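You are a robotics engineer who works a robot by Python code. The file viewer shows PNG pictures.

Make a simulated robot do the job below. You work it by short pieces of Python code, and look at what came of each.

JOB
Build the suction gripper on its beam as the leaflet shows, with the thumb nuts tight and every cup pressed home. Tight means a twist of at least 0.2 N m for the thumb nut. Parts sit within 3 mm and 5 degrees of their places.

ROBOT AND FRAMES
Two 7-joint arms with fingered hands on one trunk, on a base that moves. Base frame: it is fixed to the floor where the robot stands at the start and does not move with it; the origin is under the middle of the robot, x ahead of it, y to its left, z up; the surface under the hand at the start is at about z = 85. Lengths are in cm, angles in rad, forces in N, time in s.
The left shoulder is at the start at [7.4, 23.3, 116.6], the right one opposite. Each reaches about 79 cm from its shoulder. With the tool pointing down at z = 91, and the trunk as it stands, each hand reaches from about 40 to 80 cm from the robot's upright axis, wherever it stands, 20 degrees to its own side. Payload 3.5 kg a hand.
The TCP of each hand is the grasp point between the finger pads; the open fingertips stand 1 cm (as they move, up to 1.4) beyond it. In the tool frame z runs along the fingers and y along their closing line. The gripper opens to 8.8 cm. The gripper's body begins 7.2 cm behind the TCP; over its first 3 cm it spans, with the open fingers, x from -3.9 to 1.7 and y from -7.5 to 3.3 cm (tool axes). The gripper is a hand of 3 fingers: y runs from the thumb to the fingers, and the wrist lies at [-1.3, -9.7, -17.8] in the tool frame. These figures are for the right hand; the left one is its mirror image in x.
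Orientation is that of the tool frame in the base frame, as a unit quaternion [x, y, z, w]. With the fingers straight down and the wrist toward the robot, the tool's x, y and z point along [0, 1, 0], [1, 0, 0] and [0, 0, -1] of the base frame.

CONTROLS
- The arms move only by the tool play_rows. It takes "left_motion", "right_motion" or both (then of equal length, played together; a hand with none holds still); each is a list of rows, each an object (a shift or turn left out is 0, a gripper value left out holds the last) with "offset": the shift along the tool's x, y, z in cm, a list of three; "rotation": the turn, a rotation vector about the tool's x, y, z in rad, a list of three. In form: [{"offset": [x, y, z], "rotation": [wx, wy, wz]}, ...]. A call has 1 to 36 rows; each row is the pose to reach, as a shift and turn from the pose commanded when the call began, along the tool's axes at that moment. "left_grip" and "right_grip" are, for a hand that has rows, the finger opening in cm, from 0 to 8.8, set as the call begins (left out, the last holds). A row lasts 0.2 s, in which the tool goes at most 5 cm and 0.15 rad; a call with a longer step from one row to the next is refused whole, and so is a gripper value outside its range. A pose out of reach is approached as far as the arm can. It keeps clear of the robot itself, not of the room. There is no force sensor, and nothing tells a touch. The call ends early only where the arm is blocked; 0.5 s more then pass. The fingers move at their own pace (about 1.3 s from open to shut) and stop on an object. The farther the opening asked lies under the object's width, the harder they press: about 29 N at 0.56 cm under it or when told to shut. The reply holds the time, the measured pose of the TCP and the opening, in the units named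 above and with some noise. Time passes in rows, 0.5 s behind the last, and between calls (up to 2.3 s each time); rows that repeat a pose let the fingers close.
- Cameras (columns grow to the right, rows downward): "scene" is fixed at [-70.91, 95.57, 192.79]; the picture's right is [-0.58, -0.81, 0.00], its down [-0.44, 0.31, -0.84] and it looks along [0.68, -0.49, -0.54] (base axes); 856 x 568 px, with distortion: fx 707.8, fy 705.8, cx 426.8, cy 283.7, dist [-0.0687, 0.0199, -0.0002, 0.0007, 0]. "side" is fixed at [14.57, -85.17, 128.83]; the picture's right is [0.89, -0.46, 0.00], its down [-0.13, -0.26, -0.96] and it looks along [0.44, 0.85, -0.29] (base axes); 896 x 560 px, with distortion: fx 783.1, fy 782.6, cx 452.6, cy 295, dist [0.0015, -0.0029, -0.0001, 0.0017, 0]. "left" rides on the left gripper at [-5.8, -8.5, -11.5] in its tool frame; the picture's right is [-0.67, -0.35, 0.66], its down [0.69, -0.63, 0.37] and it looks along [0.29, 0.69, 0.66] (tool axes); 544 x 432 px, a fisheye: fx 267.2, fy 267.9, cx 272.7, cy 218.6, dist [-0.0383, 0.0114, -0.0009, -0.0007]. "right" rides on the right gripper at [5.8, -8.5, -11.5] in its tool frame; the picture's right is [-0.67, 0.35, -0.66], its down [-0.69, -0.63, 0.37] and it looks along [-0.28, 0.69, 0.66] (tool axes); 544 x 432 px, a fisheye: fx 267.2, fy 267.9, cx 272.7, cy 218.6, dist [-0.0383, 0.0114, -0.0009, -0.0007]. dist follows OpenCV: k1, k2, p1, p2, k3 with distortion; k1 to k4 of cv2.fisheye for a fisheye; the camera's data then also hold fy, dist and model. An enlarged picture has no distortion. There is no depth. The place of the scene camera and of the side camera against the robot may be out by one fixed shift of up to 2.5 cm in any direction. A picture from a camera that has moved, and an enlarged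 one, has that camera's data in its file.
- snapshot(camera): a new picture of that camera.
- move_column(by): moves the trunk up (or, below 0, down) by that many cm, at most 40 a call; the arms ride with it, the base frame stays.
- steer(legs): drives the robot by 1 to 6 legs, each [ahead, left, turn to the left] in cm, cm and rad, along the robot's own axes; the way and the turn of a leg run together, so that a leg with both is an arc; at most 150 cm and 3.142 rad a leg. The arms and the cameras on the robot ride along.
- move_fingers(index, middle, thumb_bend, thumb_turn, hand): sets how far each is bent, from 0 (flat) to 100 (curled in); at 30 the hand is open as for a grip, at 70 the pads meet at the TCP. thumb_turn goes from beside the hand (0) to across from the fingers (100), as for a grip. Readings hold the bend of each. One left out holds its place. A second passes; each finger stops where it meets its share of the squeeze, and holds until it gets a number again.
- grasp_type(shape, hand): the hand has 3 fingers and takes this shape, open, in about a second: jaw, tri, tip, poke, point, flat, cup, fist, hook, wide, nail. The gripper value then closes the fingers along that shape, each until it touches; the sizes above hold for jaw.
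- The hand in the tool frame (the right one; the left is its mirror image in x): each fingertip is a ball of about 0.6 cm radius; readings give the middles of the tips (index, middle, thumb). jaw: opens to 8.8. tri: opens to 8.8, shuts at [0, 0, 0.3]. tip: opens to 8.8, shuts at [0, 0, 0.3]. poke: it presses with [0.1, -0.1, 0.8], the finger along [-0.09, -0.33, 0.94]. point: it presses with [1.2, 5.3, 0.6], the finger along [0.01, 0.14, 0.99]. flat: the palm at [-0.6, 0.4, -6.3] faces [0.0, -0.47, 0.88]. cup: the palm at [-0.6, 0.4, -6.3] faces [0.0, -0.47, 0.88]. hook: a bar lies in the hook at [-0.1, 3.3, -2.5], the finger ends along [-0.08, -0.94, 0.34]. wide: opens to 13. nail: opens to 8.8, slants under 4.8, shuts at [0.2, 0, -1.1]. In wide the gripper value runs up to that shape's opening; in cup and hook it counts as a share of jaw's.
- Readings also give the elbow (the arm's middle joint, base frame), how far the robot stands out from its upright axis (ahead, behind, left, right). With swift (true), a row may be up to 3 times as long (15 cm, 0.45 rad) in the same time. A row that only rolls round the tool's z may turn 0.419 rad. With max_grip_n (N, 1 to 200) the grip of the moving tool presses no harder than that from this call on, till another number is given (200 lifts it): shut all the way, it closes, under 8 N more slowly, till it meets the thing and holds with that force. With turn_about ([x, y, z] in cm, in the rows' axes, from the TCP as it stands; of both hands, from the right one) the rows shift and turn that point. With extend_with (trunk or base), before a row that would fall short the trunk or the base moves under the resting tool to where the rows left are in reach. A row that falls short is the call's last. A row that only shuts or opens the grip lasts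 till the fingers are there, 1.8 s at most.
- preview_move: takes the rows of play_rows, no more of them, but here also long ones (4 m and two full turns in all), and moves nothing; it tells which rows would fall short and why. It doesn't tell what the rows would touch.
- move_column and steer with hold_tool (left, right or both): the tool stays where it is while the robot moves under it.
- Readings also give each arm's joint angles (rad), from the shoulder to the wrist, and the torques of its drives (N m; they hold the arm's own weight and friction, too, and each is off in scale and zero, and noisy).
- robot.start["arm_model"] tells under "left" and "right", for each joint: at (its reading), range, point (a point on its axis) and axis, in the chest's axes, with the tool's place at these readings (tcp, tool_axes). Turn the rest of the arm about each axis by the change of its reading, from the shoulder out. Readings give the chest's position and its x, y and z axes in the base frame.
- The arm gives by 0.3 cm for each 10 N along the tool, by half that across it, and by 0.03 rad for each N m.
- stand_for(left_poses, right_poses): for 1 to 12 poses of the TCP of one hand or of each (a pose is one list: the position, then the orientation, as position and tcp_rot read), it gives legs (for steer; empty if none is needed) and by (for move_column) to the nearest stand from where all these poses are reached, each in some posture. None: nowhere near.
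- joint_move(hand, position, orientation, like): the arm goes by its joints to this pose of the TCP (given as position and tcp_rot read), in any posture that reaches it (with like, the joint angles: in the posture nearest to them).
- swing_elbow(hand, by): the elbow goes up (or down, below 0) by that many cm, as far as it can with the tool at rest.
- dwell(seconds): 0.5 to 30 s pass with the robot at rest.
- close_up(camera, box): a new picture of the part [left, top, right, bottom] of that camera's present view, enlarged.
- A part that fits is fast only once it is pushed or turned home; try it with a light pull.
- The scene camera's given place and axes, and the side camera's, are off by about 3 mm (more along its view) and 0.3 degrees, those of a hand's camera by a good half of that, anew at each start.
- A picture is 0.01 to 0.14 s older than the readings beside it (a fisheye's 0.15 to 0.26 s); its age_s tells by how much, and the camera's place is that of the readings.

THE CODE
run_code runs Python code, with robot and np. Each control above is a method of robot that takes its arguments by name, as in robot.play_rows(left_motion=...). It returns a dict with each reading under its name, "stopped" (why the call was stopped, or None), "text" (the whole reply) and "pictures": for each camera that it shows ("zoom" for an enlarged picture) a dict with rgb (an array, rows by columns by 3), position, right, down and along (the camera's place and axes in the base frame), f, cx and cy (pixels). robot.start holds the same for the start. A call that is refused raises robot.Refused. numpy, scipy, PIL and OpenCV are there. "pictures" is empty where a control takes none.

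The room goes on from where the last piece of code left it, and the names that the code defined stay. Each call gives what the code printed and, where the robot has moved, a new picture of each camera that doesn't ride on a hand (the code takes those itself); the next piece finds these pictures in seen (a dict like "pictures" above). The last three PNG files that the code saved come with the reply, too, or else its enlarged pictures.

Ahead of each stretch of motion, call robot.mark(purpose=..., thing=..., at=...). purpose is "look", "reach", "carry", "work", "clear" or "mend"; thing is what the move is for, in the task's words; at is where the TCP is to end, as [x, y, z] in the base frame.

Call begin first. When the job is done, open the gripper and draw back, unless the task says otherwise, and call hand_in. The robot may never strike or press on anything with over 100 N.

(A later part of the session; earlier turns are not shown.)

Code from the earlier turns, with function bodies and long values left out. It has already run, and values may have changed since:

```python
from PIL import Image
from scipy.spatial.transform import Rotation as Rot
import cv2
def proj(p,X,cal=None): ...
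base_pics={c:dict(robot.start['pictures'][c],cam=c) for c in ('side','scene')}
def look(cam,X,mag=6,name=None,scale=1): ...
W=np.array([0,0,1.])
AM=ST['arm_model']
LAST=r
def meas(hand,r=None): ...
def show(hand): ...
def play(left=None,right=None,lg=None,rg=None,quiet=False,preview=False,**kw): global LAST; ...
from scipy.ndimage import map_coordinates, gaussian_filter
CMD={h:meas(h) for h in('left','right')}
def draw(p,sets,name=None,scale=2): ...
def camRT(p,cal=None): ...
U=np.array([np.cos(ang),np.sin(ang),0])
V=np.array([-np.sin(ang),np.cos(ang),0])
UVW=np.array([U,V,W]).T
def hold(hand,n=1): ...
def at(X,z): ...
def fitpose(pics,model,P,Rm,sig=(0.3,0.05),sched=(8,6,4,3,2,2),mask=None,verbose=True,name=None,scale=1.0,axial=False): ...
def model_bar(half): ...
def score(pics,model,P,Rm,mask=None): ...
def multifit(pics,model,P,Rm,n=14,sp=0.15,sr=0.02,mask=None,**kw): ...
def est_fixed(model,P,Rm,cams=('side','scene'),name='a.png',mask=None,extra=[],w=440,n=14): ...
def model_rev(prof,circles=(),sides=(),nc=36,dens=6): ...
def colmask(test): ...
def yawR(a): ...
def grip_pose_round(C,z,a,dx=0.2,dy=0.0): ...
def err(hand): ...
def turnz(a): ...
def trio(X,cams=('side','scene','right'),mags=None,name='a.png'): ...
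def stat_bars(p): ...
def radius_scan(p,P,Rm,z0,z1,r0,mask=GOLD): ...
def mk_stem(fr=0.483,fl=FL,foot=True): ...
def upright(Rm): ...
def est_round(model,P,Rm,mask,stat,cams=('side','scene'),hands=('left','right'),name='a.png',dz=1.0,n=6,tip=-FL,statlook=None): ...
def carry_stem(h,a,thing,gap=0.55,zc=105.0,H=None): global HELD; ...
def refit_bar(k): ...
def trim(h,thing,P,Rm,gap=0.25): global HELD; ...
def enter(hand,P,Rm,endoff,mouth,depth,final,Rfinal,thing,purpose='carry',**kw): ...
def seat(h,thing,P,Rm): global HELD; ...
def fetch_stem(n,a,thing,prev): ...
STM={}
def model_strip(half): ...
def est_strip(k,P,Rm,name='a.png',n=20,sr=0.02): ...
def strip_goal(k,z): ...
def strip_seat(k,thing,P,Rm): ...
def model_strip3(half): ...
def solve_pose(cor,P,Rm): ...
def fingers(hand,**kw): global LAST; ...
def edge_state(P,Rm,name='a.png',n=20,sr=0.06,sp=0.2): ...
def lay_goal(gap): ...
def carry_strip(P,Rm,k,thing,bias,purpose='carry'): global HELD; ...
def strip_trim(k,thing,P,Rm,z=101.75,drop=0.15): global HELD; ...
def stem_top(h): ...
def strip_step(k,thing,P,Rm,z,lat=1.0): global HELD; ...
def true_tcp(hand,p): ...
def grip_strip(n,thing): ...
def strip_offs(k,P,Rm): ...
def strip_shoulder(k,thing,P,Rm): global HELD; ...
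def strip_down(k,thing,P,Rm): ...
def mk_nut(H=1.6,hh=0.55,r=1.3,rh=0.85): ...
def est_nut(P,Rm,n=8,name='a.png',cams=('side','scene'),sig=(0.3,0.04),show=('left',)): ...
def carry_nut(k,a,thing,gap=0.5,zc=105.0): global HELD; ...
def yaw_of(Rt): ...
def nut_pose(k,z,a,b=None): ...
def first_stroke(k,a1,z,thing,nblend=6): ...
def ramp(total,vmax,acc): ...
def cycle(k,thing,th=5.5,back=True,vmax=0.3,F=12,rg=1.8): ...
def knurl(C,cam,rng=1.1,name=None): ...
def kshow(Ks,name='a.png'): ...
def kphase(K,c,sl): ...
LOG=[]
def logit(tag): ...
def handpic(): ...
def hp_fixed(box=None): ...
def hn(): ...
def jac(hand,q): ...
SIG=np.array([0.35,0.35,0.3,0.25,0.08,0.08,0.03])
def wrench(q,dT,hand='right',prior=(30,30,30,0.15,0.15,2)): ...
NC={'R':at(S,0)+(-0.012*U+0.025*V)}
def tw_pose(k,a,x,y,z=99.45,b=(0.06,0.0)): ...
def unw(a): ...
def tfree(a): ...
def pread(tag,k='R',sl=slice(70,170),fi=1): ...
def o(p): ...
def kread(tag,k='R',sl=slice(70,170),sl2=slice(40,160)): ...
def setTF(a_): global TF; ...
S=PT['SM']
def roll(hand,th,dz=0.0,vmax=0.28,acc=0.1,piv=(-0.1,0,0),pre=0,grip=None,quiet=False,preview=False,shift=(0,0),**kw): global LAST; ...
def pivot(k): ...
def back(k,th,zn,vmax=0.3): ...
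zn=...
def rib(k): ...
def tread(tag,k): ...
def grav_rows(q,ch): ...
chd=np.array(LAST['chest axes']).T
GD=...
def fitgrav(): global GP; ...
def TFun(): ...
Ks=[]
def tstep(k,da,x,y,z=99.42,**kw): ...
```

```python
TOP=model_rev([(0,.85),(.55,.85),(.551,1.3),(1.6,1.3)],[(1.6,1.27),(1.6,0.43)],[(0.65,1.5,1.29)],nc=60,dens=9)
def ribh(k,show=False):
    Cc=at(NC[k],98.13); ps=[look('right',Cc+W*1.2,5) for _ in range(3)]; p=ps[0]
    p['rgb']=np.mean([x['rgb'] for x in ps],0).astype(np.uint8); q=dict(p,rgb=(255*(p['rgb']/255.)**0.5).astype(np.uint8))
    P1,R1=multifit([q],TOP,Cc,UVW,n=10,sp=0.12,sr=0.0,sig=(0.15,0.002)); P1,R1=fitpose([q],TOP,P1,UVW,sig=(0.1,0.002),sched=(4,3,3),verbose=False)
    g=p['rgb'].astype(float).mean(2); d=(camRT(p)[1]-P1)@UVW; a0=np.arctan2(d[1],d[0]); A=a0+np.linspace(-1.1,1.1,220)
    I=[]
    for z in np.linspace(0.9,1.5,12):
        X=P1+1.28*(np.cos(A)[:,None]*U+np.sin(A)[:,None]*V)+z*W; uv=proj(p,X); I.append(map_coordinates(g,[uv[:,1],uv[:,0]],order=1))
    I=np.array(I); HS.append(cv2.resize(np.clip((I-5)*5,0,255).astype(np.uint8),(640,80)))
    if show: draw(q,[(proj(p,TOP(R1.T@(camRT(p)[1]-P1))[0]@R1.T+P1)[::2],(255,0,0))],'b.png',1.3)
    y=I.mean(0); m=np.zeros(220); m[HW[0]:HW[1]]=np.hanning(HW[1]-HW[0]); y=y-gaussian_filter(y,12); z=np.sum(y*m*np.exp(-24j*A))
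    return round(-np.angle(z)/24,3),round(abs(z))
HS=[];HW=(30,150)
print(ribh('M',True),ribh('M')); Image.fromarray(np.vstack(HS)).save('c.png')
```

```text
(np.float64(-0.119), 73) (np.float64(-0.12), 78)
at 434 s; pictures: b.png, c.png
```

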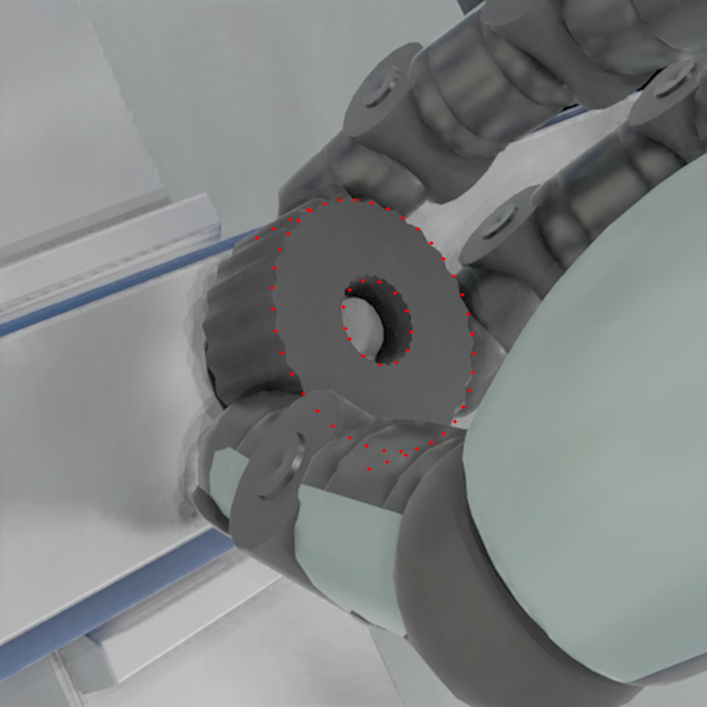

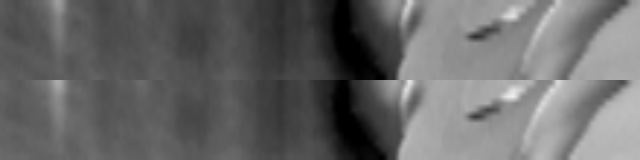

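```python
def ribh(k,show=False):
    Cc=at(NC[k],98.13); ps=[look('right',Cc+W*1.2,5) for _ in range(3)]; p=ps[0]
    g=np.mean([x['rgb'].astype(float).mean(2) for x in ps],0); q=dict(p,rgb=(255*(np.mean([x['rgb'] for x in ps],0)/255.)**0.5).astype(np.uint8))
    P1,R1=multifit([q],TOP,Cc,UVW,n=10,sp=0.12,sr=0.0,sig=(0.15,0.002)); P1,R1=fitpose([q],TOP,P1,UVW,sig=(0.1,0.002),sched=(4,3,3),verbose=False)
    d=(camRT(p)[1]-P1)@UVW; a0=np.arctan2(d[1],d[0]); A=a0+np.linspace(-3.6,0.1,480); rr=np.linspace(1.08,1.45,38)
    X=P1+1.6*W+rr[:,None,None]*(np.cos(A)[:,None]*U+np.sin(A)[:,None]*V)[None]; uv=proj(p,X); I=map_coordinates(np.sqrt(g),[uv[...,1],uv[...,0]],order=1)
    D=np.abs(np.gradient(gaussian_filter(I,(1.2,1.0)),axis=0))**3; r=(D*rr[:,None]).sum(0)/D.sum(0); wgt=np.minimum(D.max(0)**(1/3)/0.06,1)
    y=np.clip(r-gaussian_filter(r,14),-0.06,0.06); z=np.sum(y*wgt*np.exp(-24j*A))/wgt.sum()
    HS.append(cv2.resize(np.clip((I-3)*40,0,255).astype(np.uint8),(960,76)))
    return round(float(-np.angle(z)/24),3),round(float(abs(z))*200,1)
HS=[]
print(ribh('M'),ribh('M'))
robot.mark(purpose='work',thing='second thumb nut',at=CMD['right'][0].tolist())
for i in range(3):
    tstep('M',0.2,-0.6,-1.15); tread('s','M'); print('    hand camera',ribh('M'))
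Image.fromarray(np.vstack(HS)).save('c.png'); trio(at(S,99.5),cams=('side','scene','right'))
```

```text
(-0.074, 1.7) (-0.074, 1.7)
s -2.9 ribs {'scene': (0.06, 3), 'side': (-0.0, 0)} F [-11.7 -14.   -2.6] twist 0.1 nut [0.22 0.69] trail [ 23. -57.   5.] thumb x 0.07 z 99.46 j7 -0.37
    hand camera (0.009, 1.1)
s -3.1 ribs {'scene': (-0.075, 6), 'side': (-0.0, 0)} F [-14.5 -11.9  -1.3] twist 0.2 nut [0.08 0.74] trail [ 33. -50.  10.] thumb x -0.19 z 99.38 j7 -0.27
    hand camera (0.012, 1.9)
s -3.3 ribs {'scene': (-0.0, 0), 'side': (0.013, 3)} F [ -9.  -11.8  -3.2] twist 0.17 nut [0.27 0.71] trail [ 22. -60.  17.] thumb x -0.19 z 99.38 j7 -0.2
    hand camera (-0.075, 1.5)
at 437 s; pictures: scene, side, c.png, a.png
```

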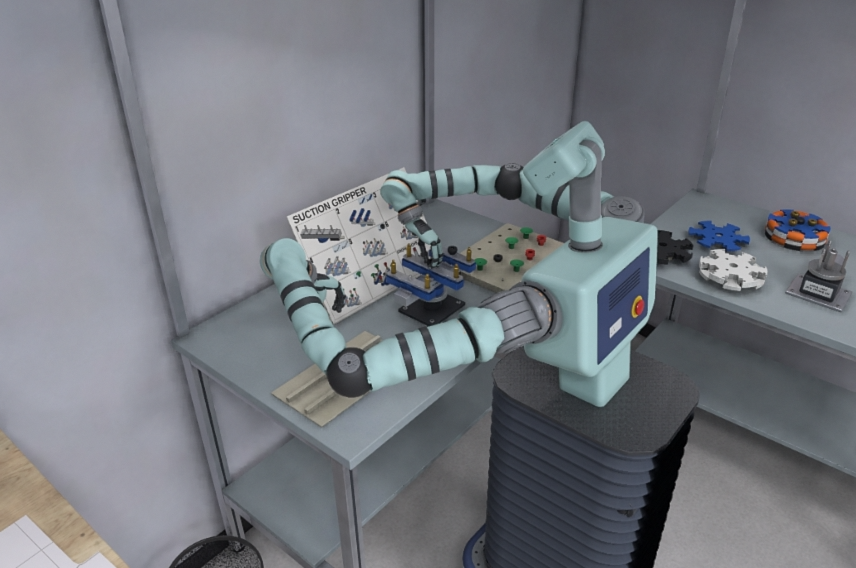

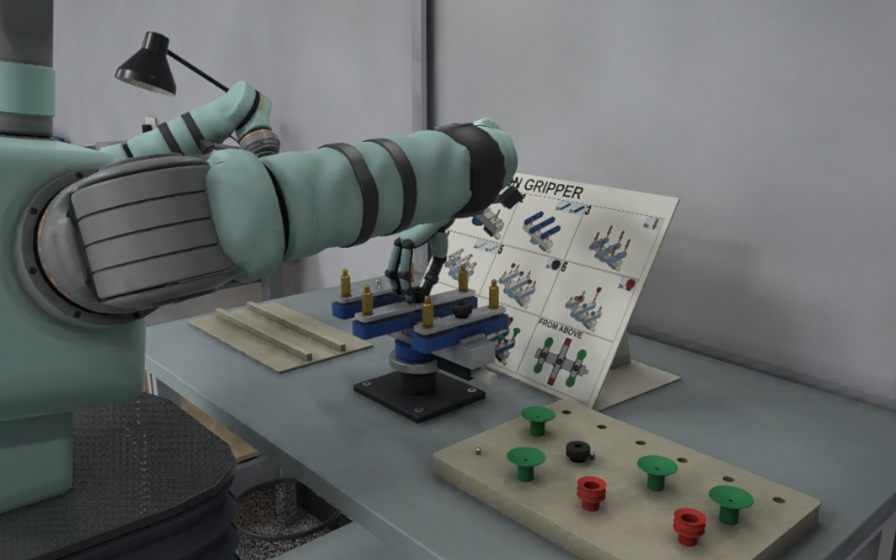

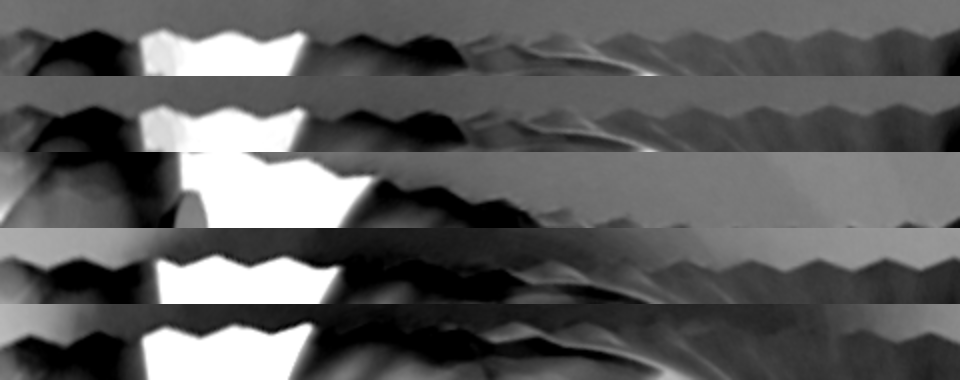

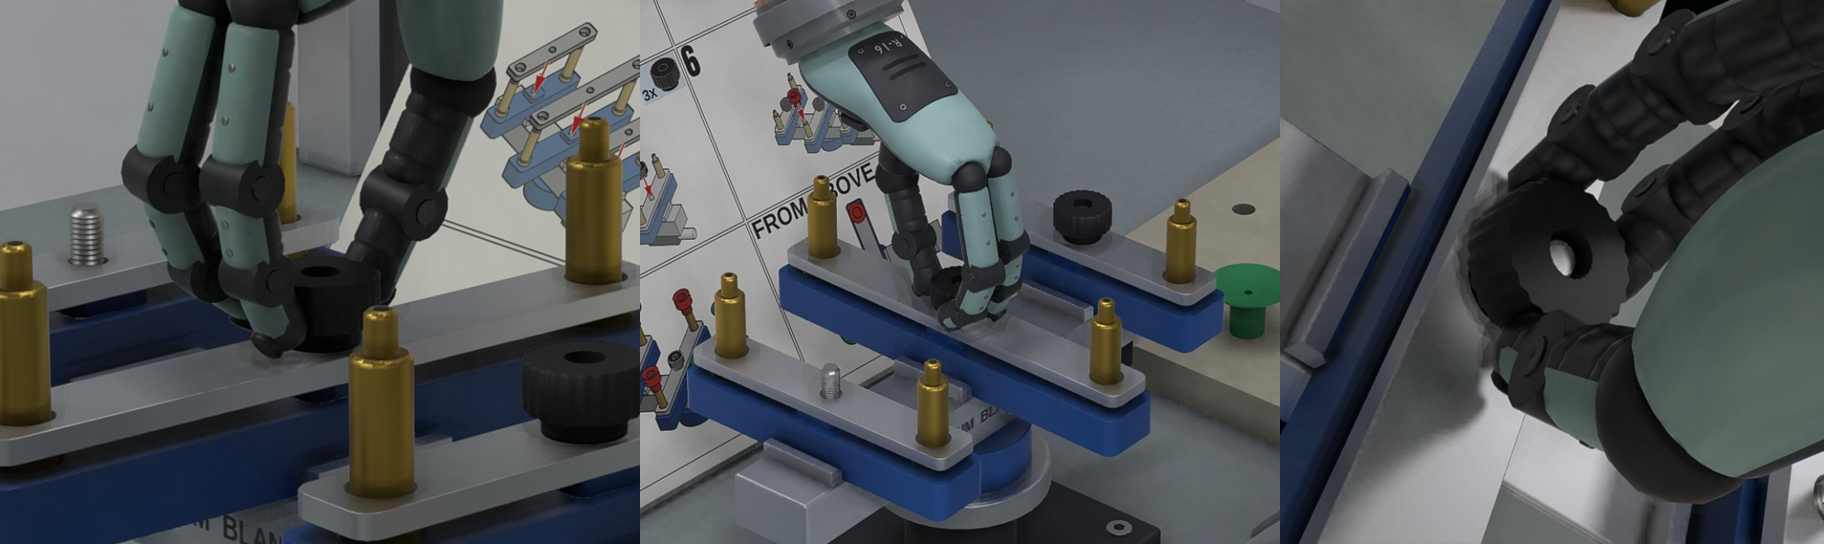

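```python
robot.mark(purpose='work',thing='second thumb nut',at=CMD['right'][0].tolist())
HS=HS[-1:]
for x,y in((-0.55,-1.35),(-0.55,-1.5)):
    tstep('M',0.2,x,y); tread('s','M'); print('    hand camera',ribh('M'))
Image.fromarray(np.vstack(HS)).save('c.png'); trio(at(S,99.5),cams=('side','scene','right'))
```

```text
s -3.5 ribs {'scene': (-0.0, 0), 'side': (0.083, 0)} F [ -9.3 -13.6  -3.5] twist 0.19 nut [0.33 0.79] trail [ 25. -61.  31.] thumb x -0.51 z 99.39 j7 -0.21
    hand camera (-0.047, 1.8)
s -3.7 ribs {'scene': (-0.0, 0), 'side': (-0.087, 3)} F [-10.1 -15.3  -4.7] twist 0.18 nut [0.19 0.81] trail [ 32. -51.  35.] thumb x -0.7 z 99.39 j7 -0.21
    hand camera (-0.048, 0.6)
at 439 s; pictures: scene, side, c.png, a.png
```

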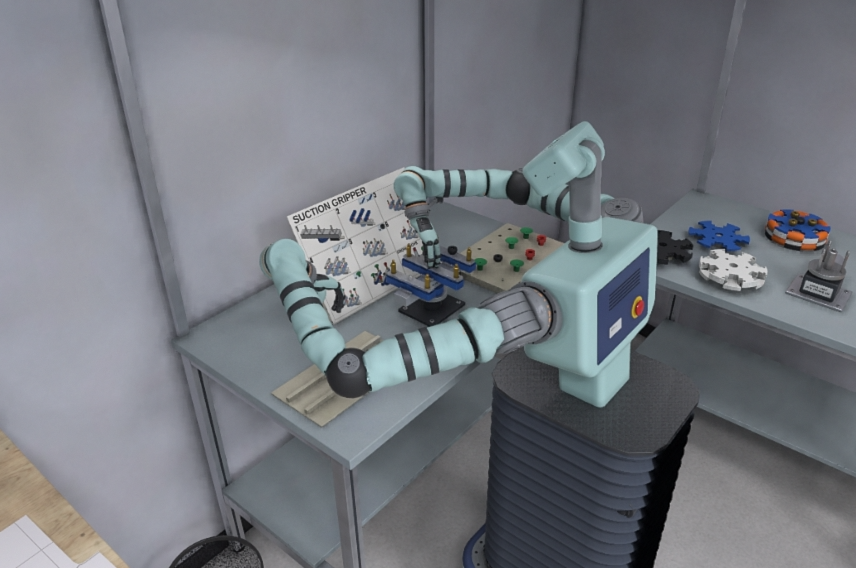

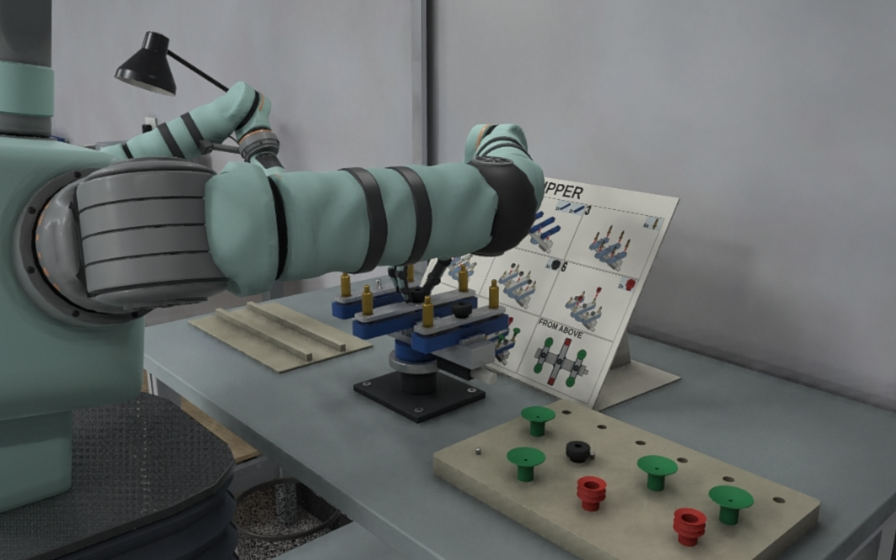

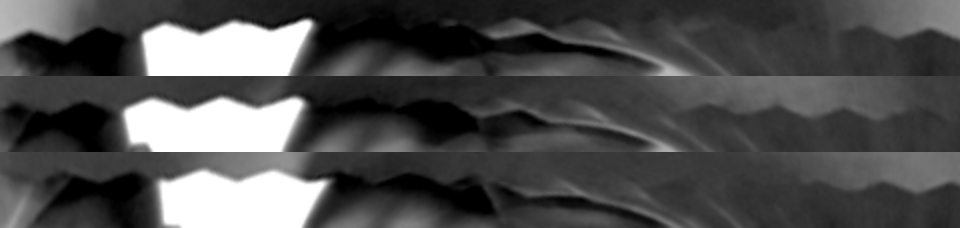

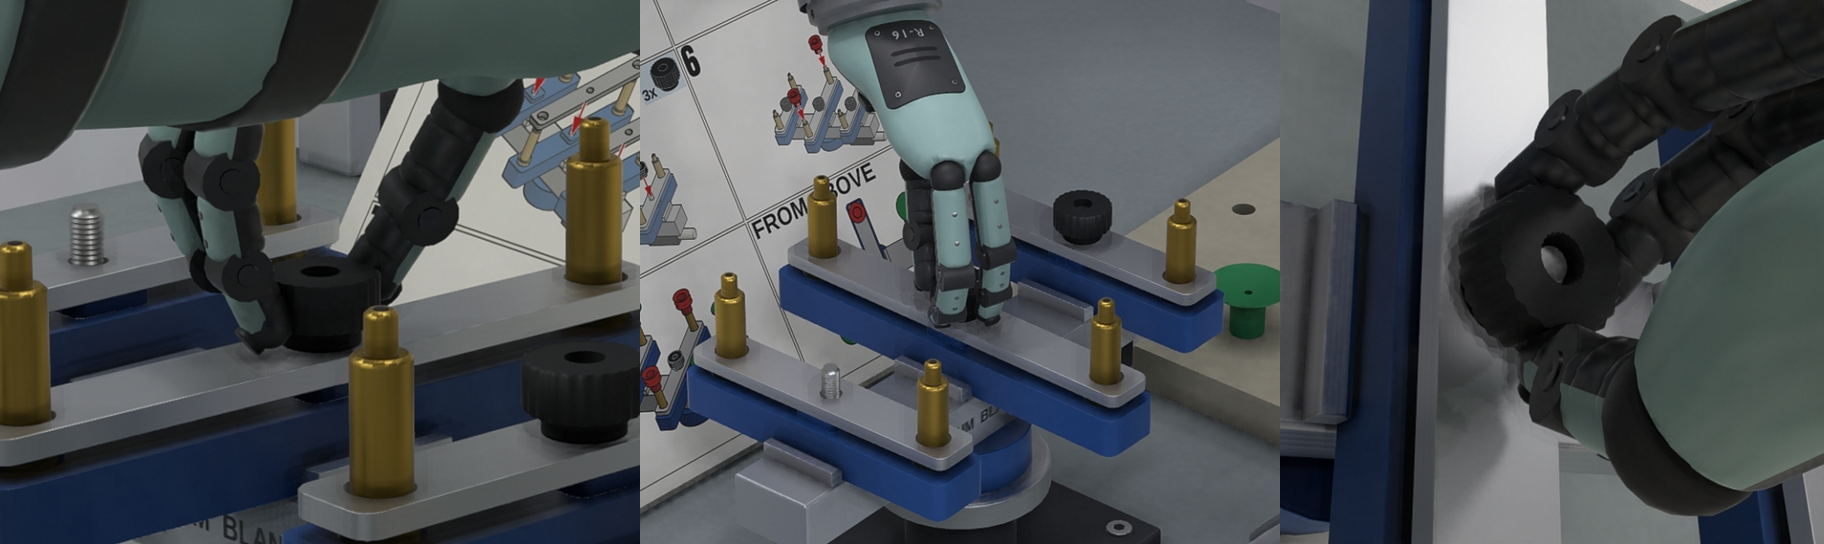

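```python
a=-3.7
robot.mark(purpose='work',thing='second thumb nut',at=CMD['right'][0].tolist())
n=14
rows=[tw_pose('M',a,-0.3,-0.8),tw_pose('M',a,0,-0.2),tw_pose('M',a,0.1,0)]+[tw_pose('M',a+(1.95)*(i+1)/n,0.1,0,z=99.42) for i in range(n)]
play(right=rows,rg=3.5); Ks=[]; HS=[]; tread('free M','M'); GD.append((np.array(LAST['right_joint angles']),np.array(LAST['right_joint torques']),np.array(LAST['chest axes']).T)); fitgrav()
P,Rm=est_nut(at(S,98.15),UVW,n=4,name=None)
play(right=hold('right',4),rg=0,max_grip_n=200,quiet=True); tread('grip','M')
tstep('M',0.2,-0.3,-1.5); tread('s','M')
for x in (-0.6,-0.65):
    tstep('M',0.2,x,-1.7); tread('s','M')
kshow(Ks,'c.png'); trio(at(S,99.5),cams=('side','scene','right'))
```

```text
right loc [-0.114 -0.064 99.37 ] meas-cmd [-0.122 -0.066 -0.05 ] rot [-0.002  0.002  0.011] open 3.58 tips [[0.54, 2.39, 0.32], [-0.88, 2.41, 0.33], [0.02, -2.39, 0.17]] q [2.089, 0.384, -1.824, 1.326, -2.007, 2.297, -1.047]
free M -1.75 ribs {'scene': (-0.017, 59), 'side': (-0.09, 24)} F [ 0.   0.1 -0.5] twist -0.01 nut [ 0.07 -0.1 ] trail [ 11. -21.   1.] thumb x 0.02 z 99.37 j7 0.03
22 rms [0.357 0.398 0.184 0.283 0.08  0.093 0.035]
  fit inliers [('side', 57, 115), ('scene', 84, 108)] sd [0.018 0.022 0.01  0.012 0.011 0.04 ]
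 nut [-0.033  0.012 98.148] tilt [0.025 0.   ]
grip -1.75 ribs {'scene': (-0.024, 26), 'side': (-0.017, 0)} F [-0.6 -0.5  0.1] twist -0.04 nut [ 0.03 -0.12] trail [ 18. -37.  -2.] thumb x 0.09 z 99.35 j7 -0.01
s -1.95 ribs {'scene': (-0.03, 20), 'side': (-0.0, 0)} F [ -6.9 -20.6  -0.6] twist 0.04 nut [-0.02  0.49] trail [ 28. -35.   8.] thumb x -0.23 z 99.45 j7 -0.35
s -2.15 ribs {'scene': (-0.027, 13), 'side': (-0.094, 4)} F [ -9.7 -19.6  -0.7] twist 0.18 nut [0.17 0.83] trail [ 36. -48.  19.] thumb x -0.32 z 99.47 j7 -0.33
s -2.35 ribs {'scene': (-0.015, 31), 'side': (0.101, 1)} F [-13.3 -20.4   1.8] twist 0.14 nut [0.16 0.94] trail [ 42. -42.  26.] thumb x -0.49 z 99.51 j7 -0.4
at 446 s; pictures: scene, side, c.png, a.png
```

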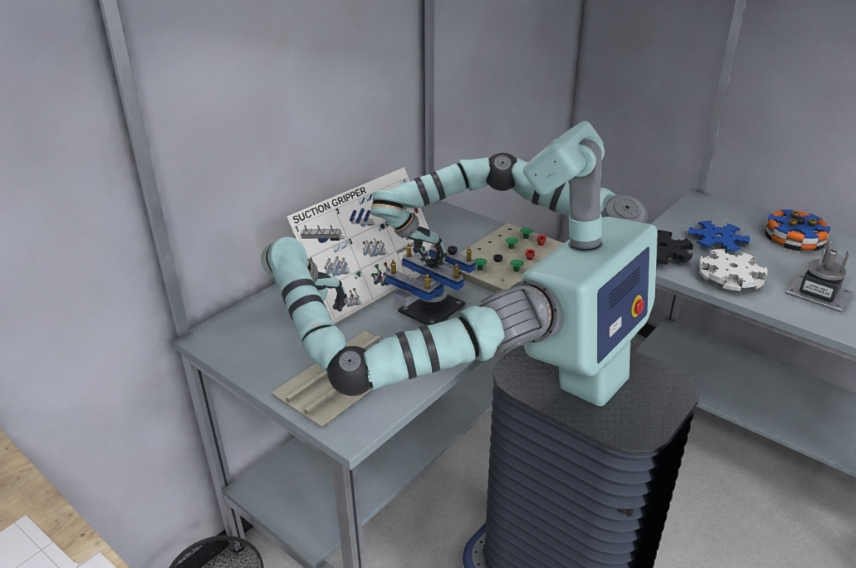

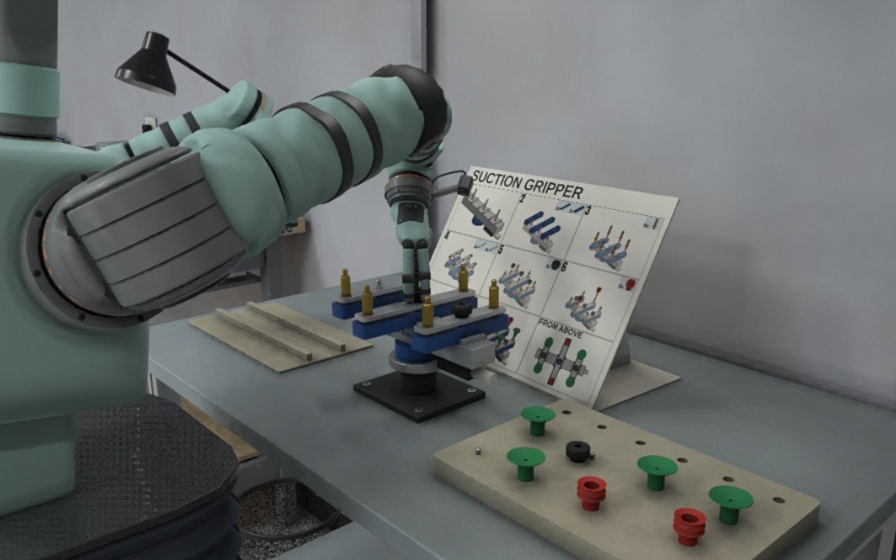

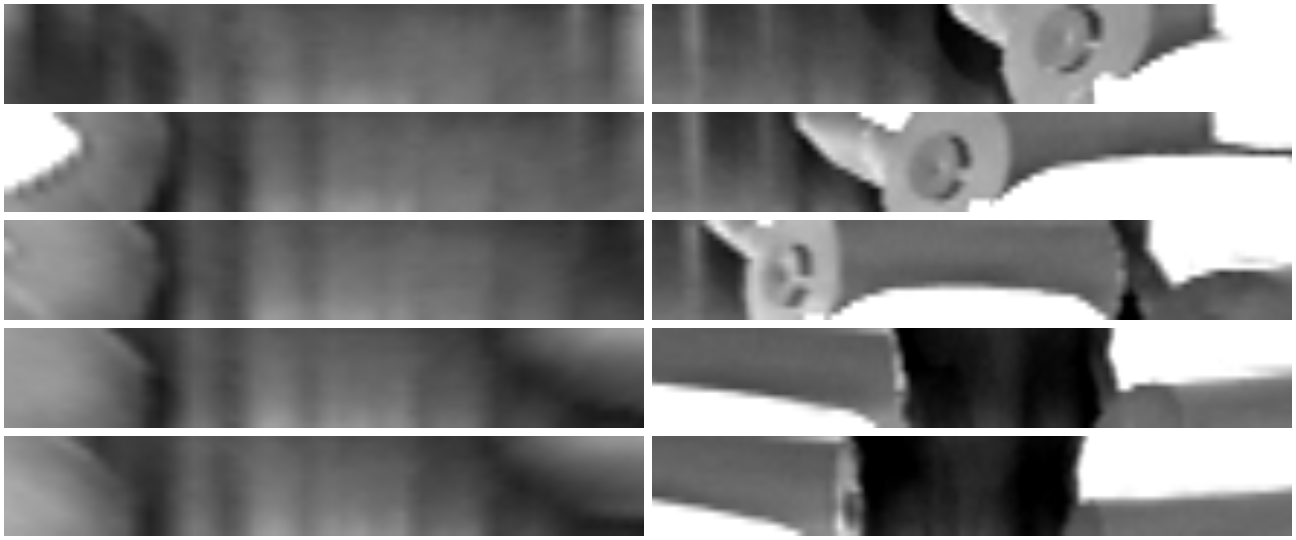

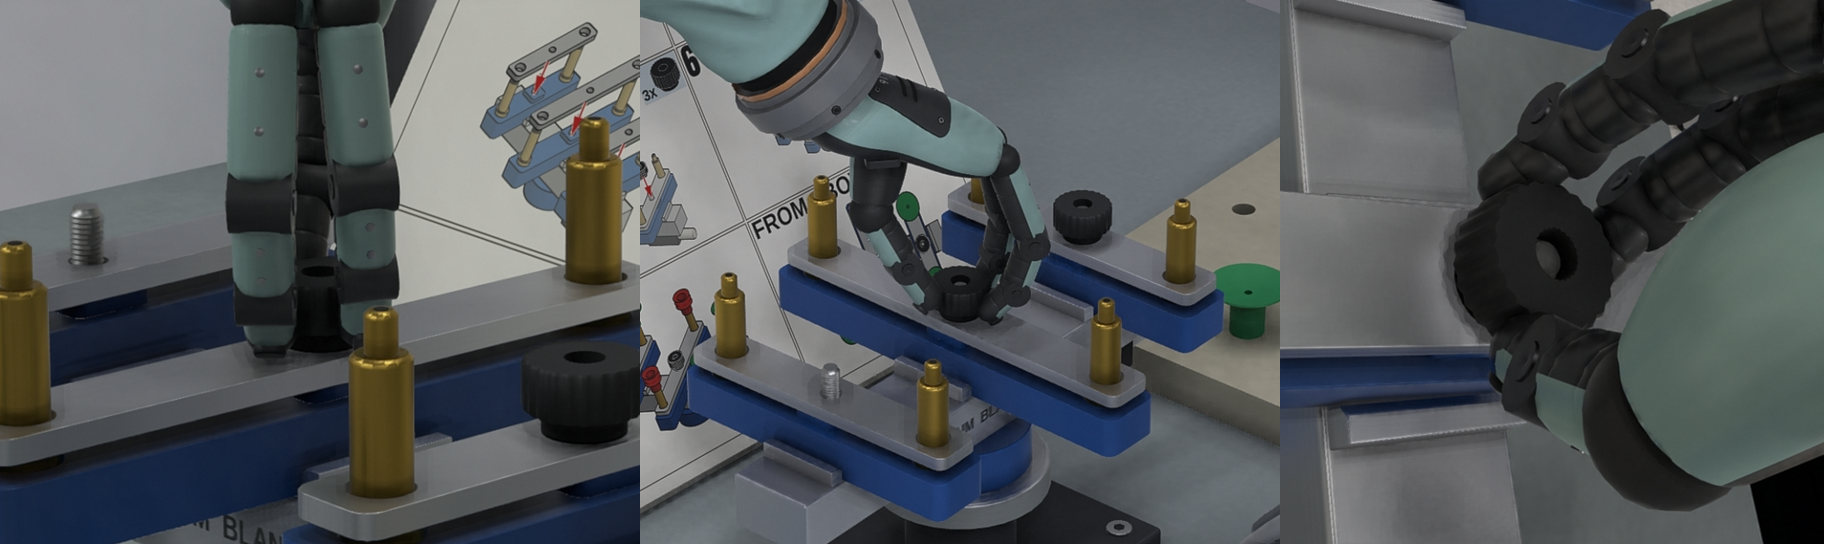

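```python
robot.mark(purpose='work',thing='second thumb nut',at=CMD['right'][0].tolist())
print(ribh('M'))
tstep('M',0.2,-1.35,-1.6); tread('s','M'); show('right'); print(ribh('M'))
kshow(Ks[-3:],'c.png'); trio(at(S,99.5),cams=('side','scene','right'))
```

```text
(-0.122, 1.1)
s -2.55 ribs {'scene': (-0.0, 0), 'side': (-0.092, 0)} F [-14.1 -15.2  -1. ] twist 0.14 nut [0.72 0.92] trail [18. 87. 46.] thumb x -0.4 z 99.38 j7 -0.45
right loc [ 0.327  1.134 99.38 ] meas-cmd [-0.158 -0.899 -0.04 ] rot [-0.015  0.006  0.01 ] open 1.34 tips [[1.22, 2.47, 0.56], [-0.89, 0.84, 0.24], [-0.4, -0.16, -0.23]] q [1.991, 0.269, -1.822, 0.892, -1.847, 2.555, -0.712]
(-0.072, 1.4)
at 447 s; pictures: scene, side, c.png, a.png
```

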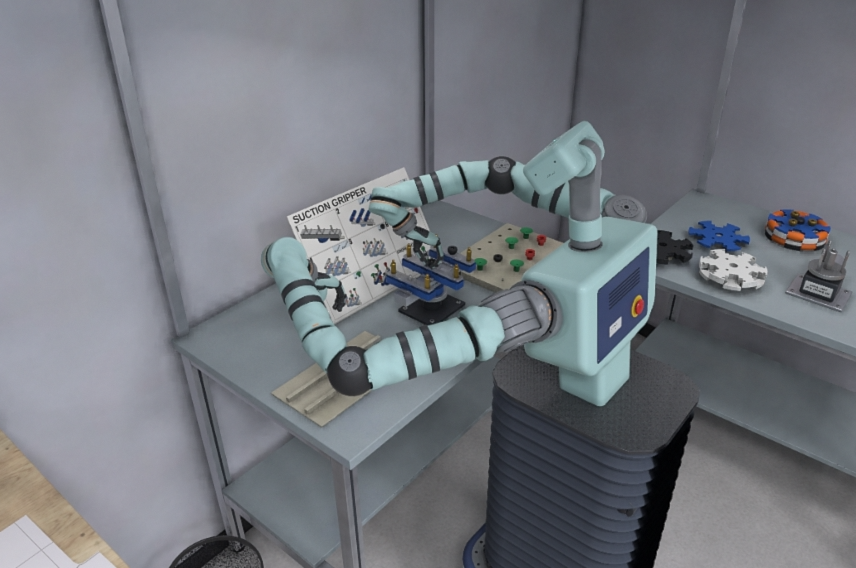

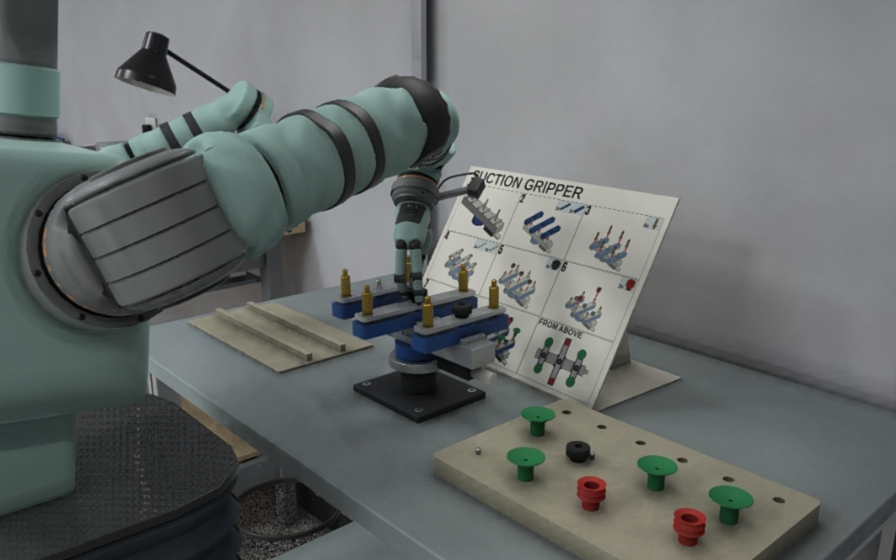

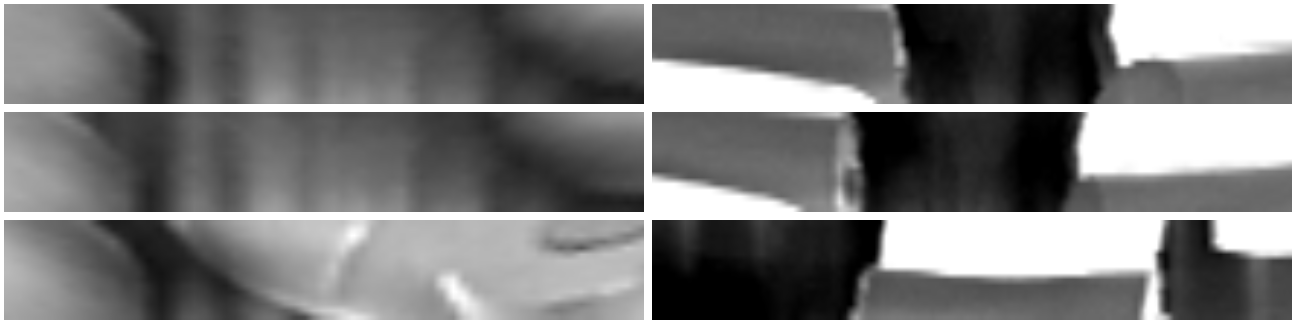

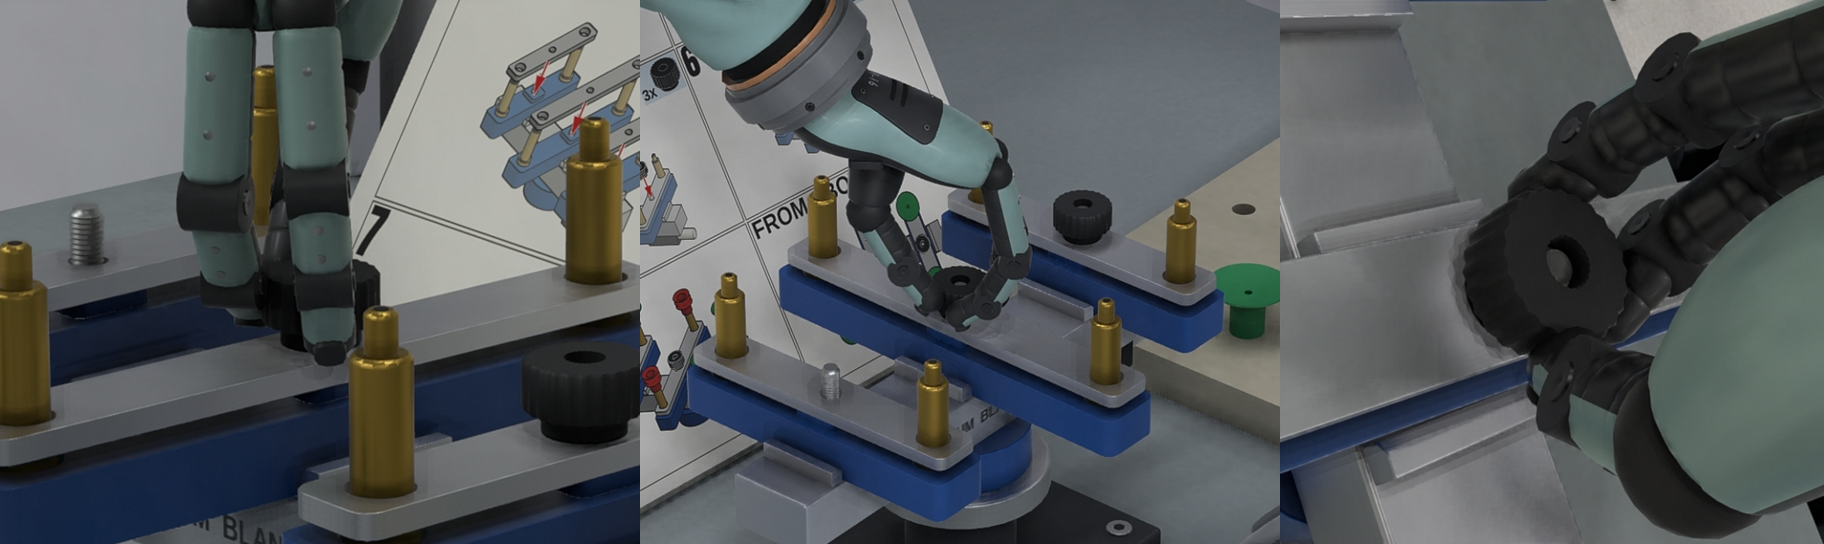

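```python
a=-2.55
robot.mark(purpose='work',thing='second thumb nut',at=CMD['right'][0].tolist())
rows=[tw_pose('M',a,-1.0,-1.1),tw_pose('M',a,-0.55,-0.5),tw_pose('M',a,-0.1,-0.1)]+[tw_pose('M',a+0.125*(i+1),0.1,0,z=99.42) for i in range(4)]
play(right=rows,rg=3.6); tread('free M','M'); print(ribh('M'))
P,Rm=est_nut(at(S,98.15),UVW,n=4)
```

```text
right loc [-0.013 -0.152 99.46 ] meas-cmd [-0.012 -0.126  0.04 ] rot [-0.006  0.002  0.002] open 3.79 tips [[0.56, 2.43, 0.29], [-0.92, 2.45, 0.28], [0.02, -2.52, 0.22]] q [2.059, 0.358, -1.824, 1.189, -1.948, 2.41, -0.929]
free M -2.05 ribs {'scene': (-0.028, 61), 'side': (-0.0, 0)} F [-0.5  0.5 -0.1] twist -0.01 nut [-0.09 -0.15] trail [ 14. -18.  -3.] thumb x 0.02 z 99.46 j7 0.0
(-0.074, 1.5)
  fit inliers [('side', 32, 115), ('scene', 96, 109)] sd [0.022 0.026 0.012 0.016 0.014 0.04 ]
 nut [-0.007  0.024 98.139] tilt [ 0.011 -0.018]
at 449 s; pictures: scene, side, a.png
```

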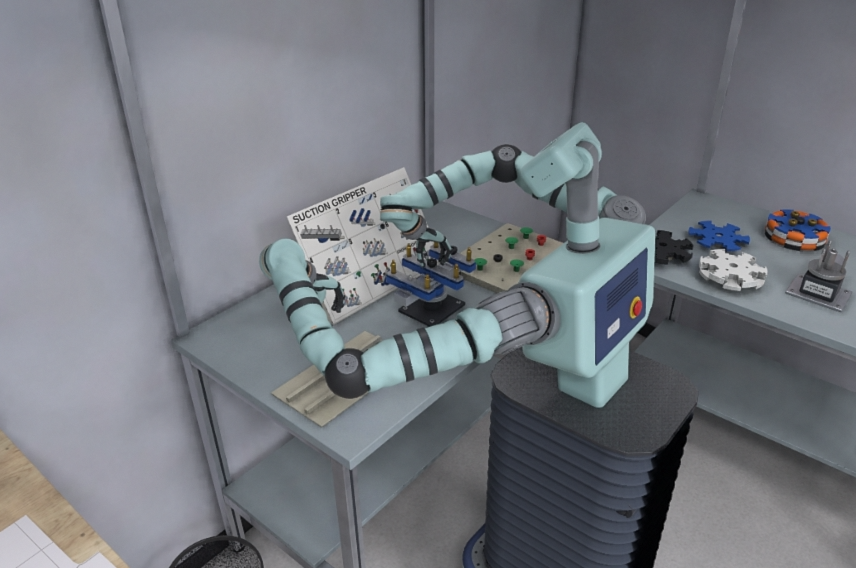

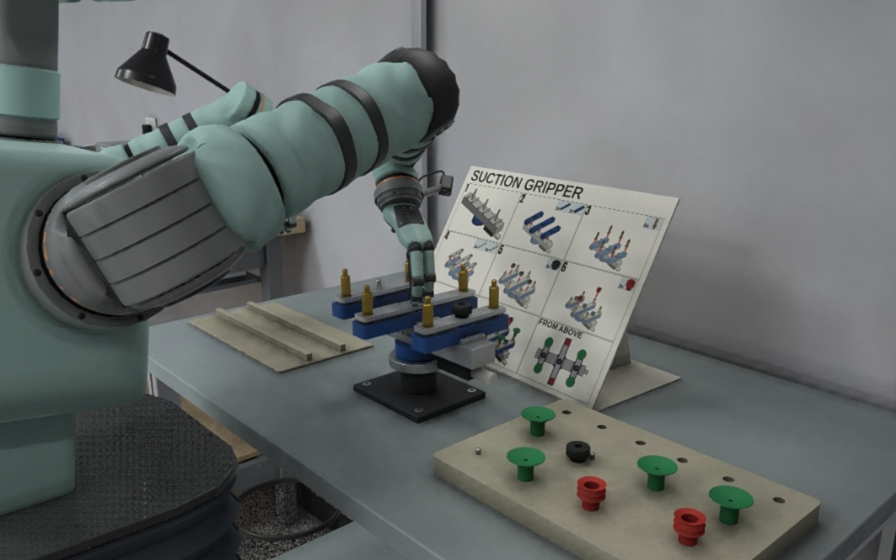

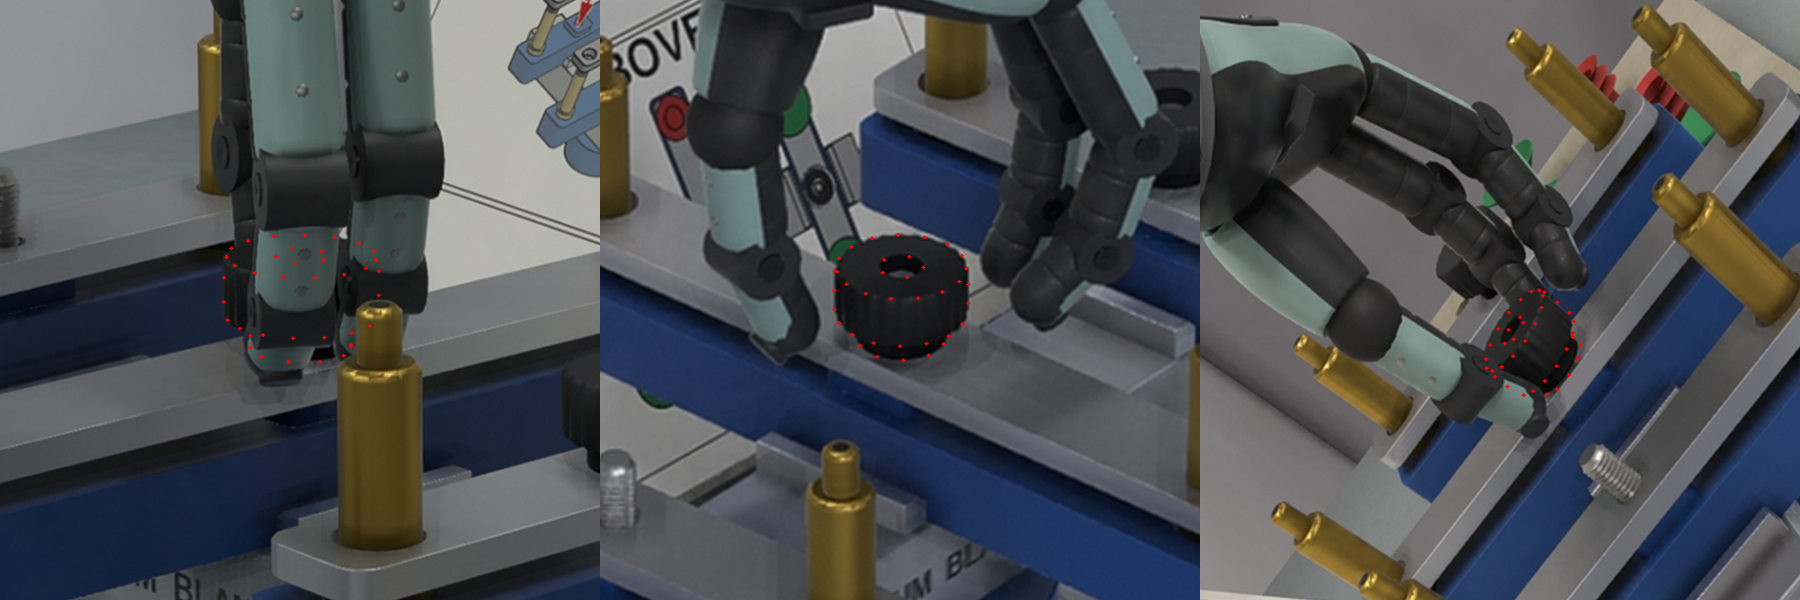

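```python
import inspect
a=robot.snapshot(camera='scene')['pictures']['scene']['rgb']; Image.fromarray(a).save('a.png')
a=robot.snapshot(camera='side')['pictures']['side']['rgb']; Image.fromarray(a).save('b.png')
a=robot.snapshot(camera='left')['pictures']['left']['rgb']; b=robot.snapshot(camera='right')['pictures']['right']['rgb']; Image.fromarray(np.hstack([a,b])).save('c.png')
```

```text
at 449 s; pictures: a.png, b.png, c.png
```

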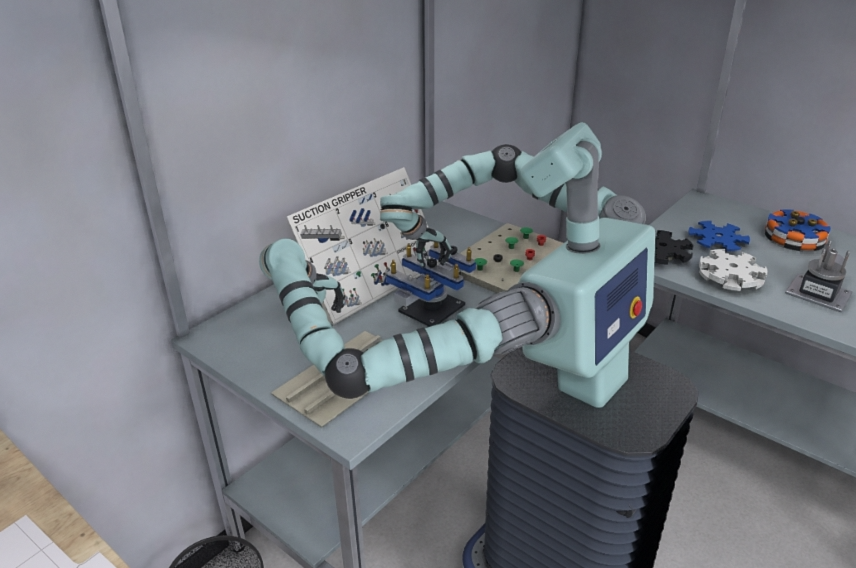

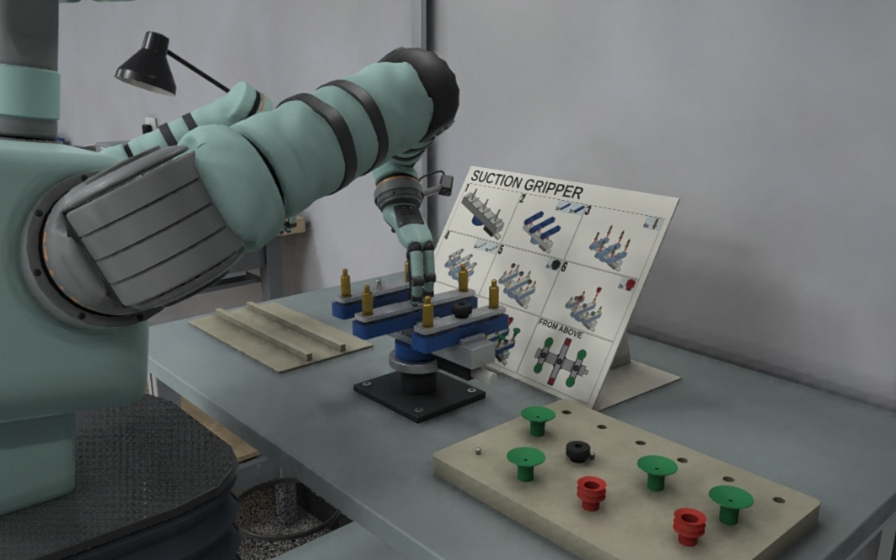

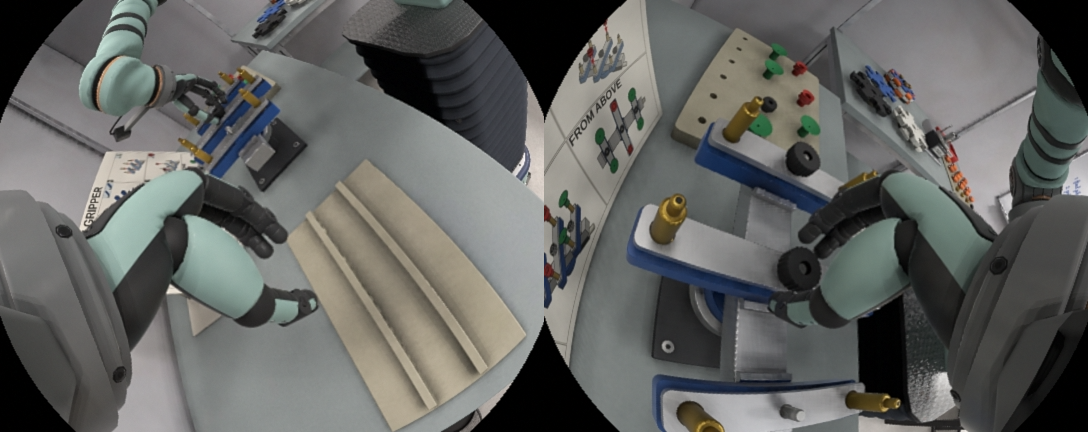

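```python
robot.mark(purpose='work',thing='middle thumb nut',at=CMD['right'][0].tolist())
tread('free','M')
play(right=hold('right'),rg=0,max_grip_n=200,quiet=True); tread('grip','M'); print(LAST['right_bend'],LAST['right_fingertips'])
tstep('M',0.3,0.05,0.0); tread('roll','M'); print(LAST['right_bend'],LAST['right_fingertips'])
LAST=robot.move_fingers(hand='right',index=80,middle=80,thumb_bend=80,thumb_turn=96); tread('tt96','M'); print(LAST['right_bend'],LAST['right_fingertips'],LAST['stopped'])
p=look('right',at(NC['M'],99.3),3); Image.fromarray(p['rgb']).save('a.png')
```

```text
free -2.05 ribs {'scene': (-0.025, 61), 'side': (-0.0, 0)} F [-0.5  0.5 -0.1] twist -0.01 nut [-0.09 -0.15] trail [ 14. -18.  -3.] thumb x 0.02 z 99.46 j7 0.0
grip -2.05 ribs {'scene': (-0.024, 43), 'side': (-0.0, 0)} F [ 0.6 -0.  -0.1] twist 0.02 nut [ 0.02 -0.05] trail [ 16. -36.   3.] thumb x -0.08 z 99.61 j7 0.03
[62.0, 63.0, 59.0, 100.0] [[0.45, 1.46, 0.29], [-1.0, 1.37, 0.23], [-0.08, -1.85, 0.15]]
roll -2.35 ribs {'scene': (-0.031, 55), 'side': (-0.0, 0)} F [-5.3  0.3  1. ] twist 0.05 nut [-0.23 -0.08] trail [ 20. -28.   1.] thumb x -0.26 z 99.57 j7 -0.11
[63.0, 63.0, 60.0, 100.0] [[0.32, 1.44, 0.26], [-1.0, 1.37, 0.23], [-0.26, -1.62, 0.18]]
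tt96 -2.35 ribs {'scene': (-0.019, 34), 'side': (-0.0, 0)} F [-4.5 -9.  -0.3] twist -0.12 nut [-0.31 -0.32] trail [ 36. -29. -84.] thumb x 1.5 z 99.36 j7 -0.31
[67.0, 67.0, 70.0, 93.0] [[0.66, 1.01, 0.29], [-1.02, 0.97, 0.17], [1.5, -0.5, 0.18]] None
at 453 s; pictures: scene, side, a.png
```

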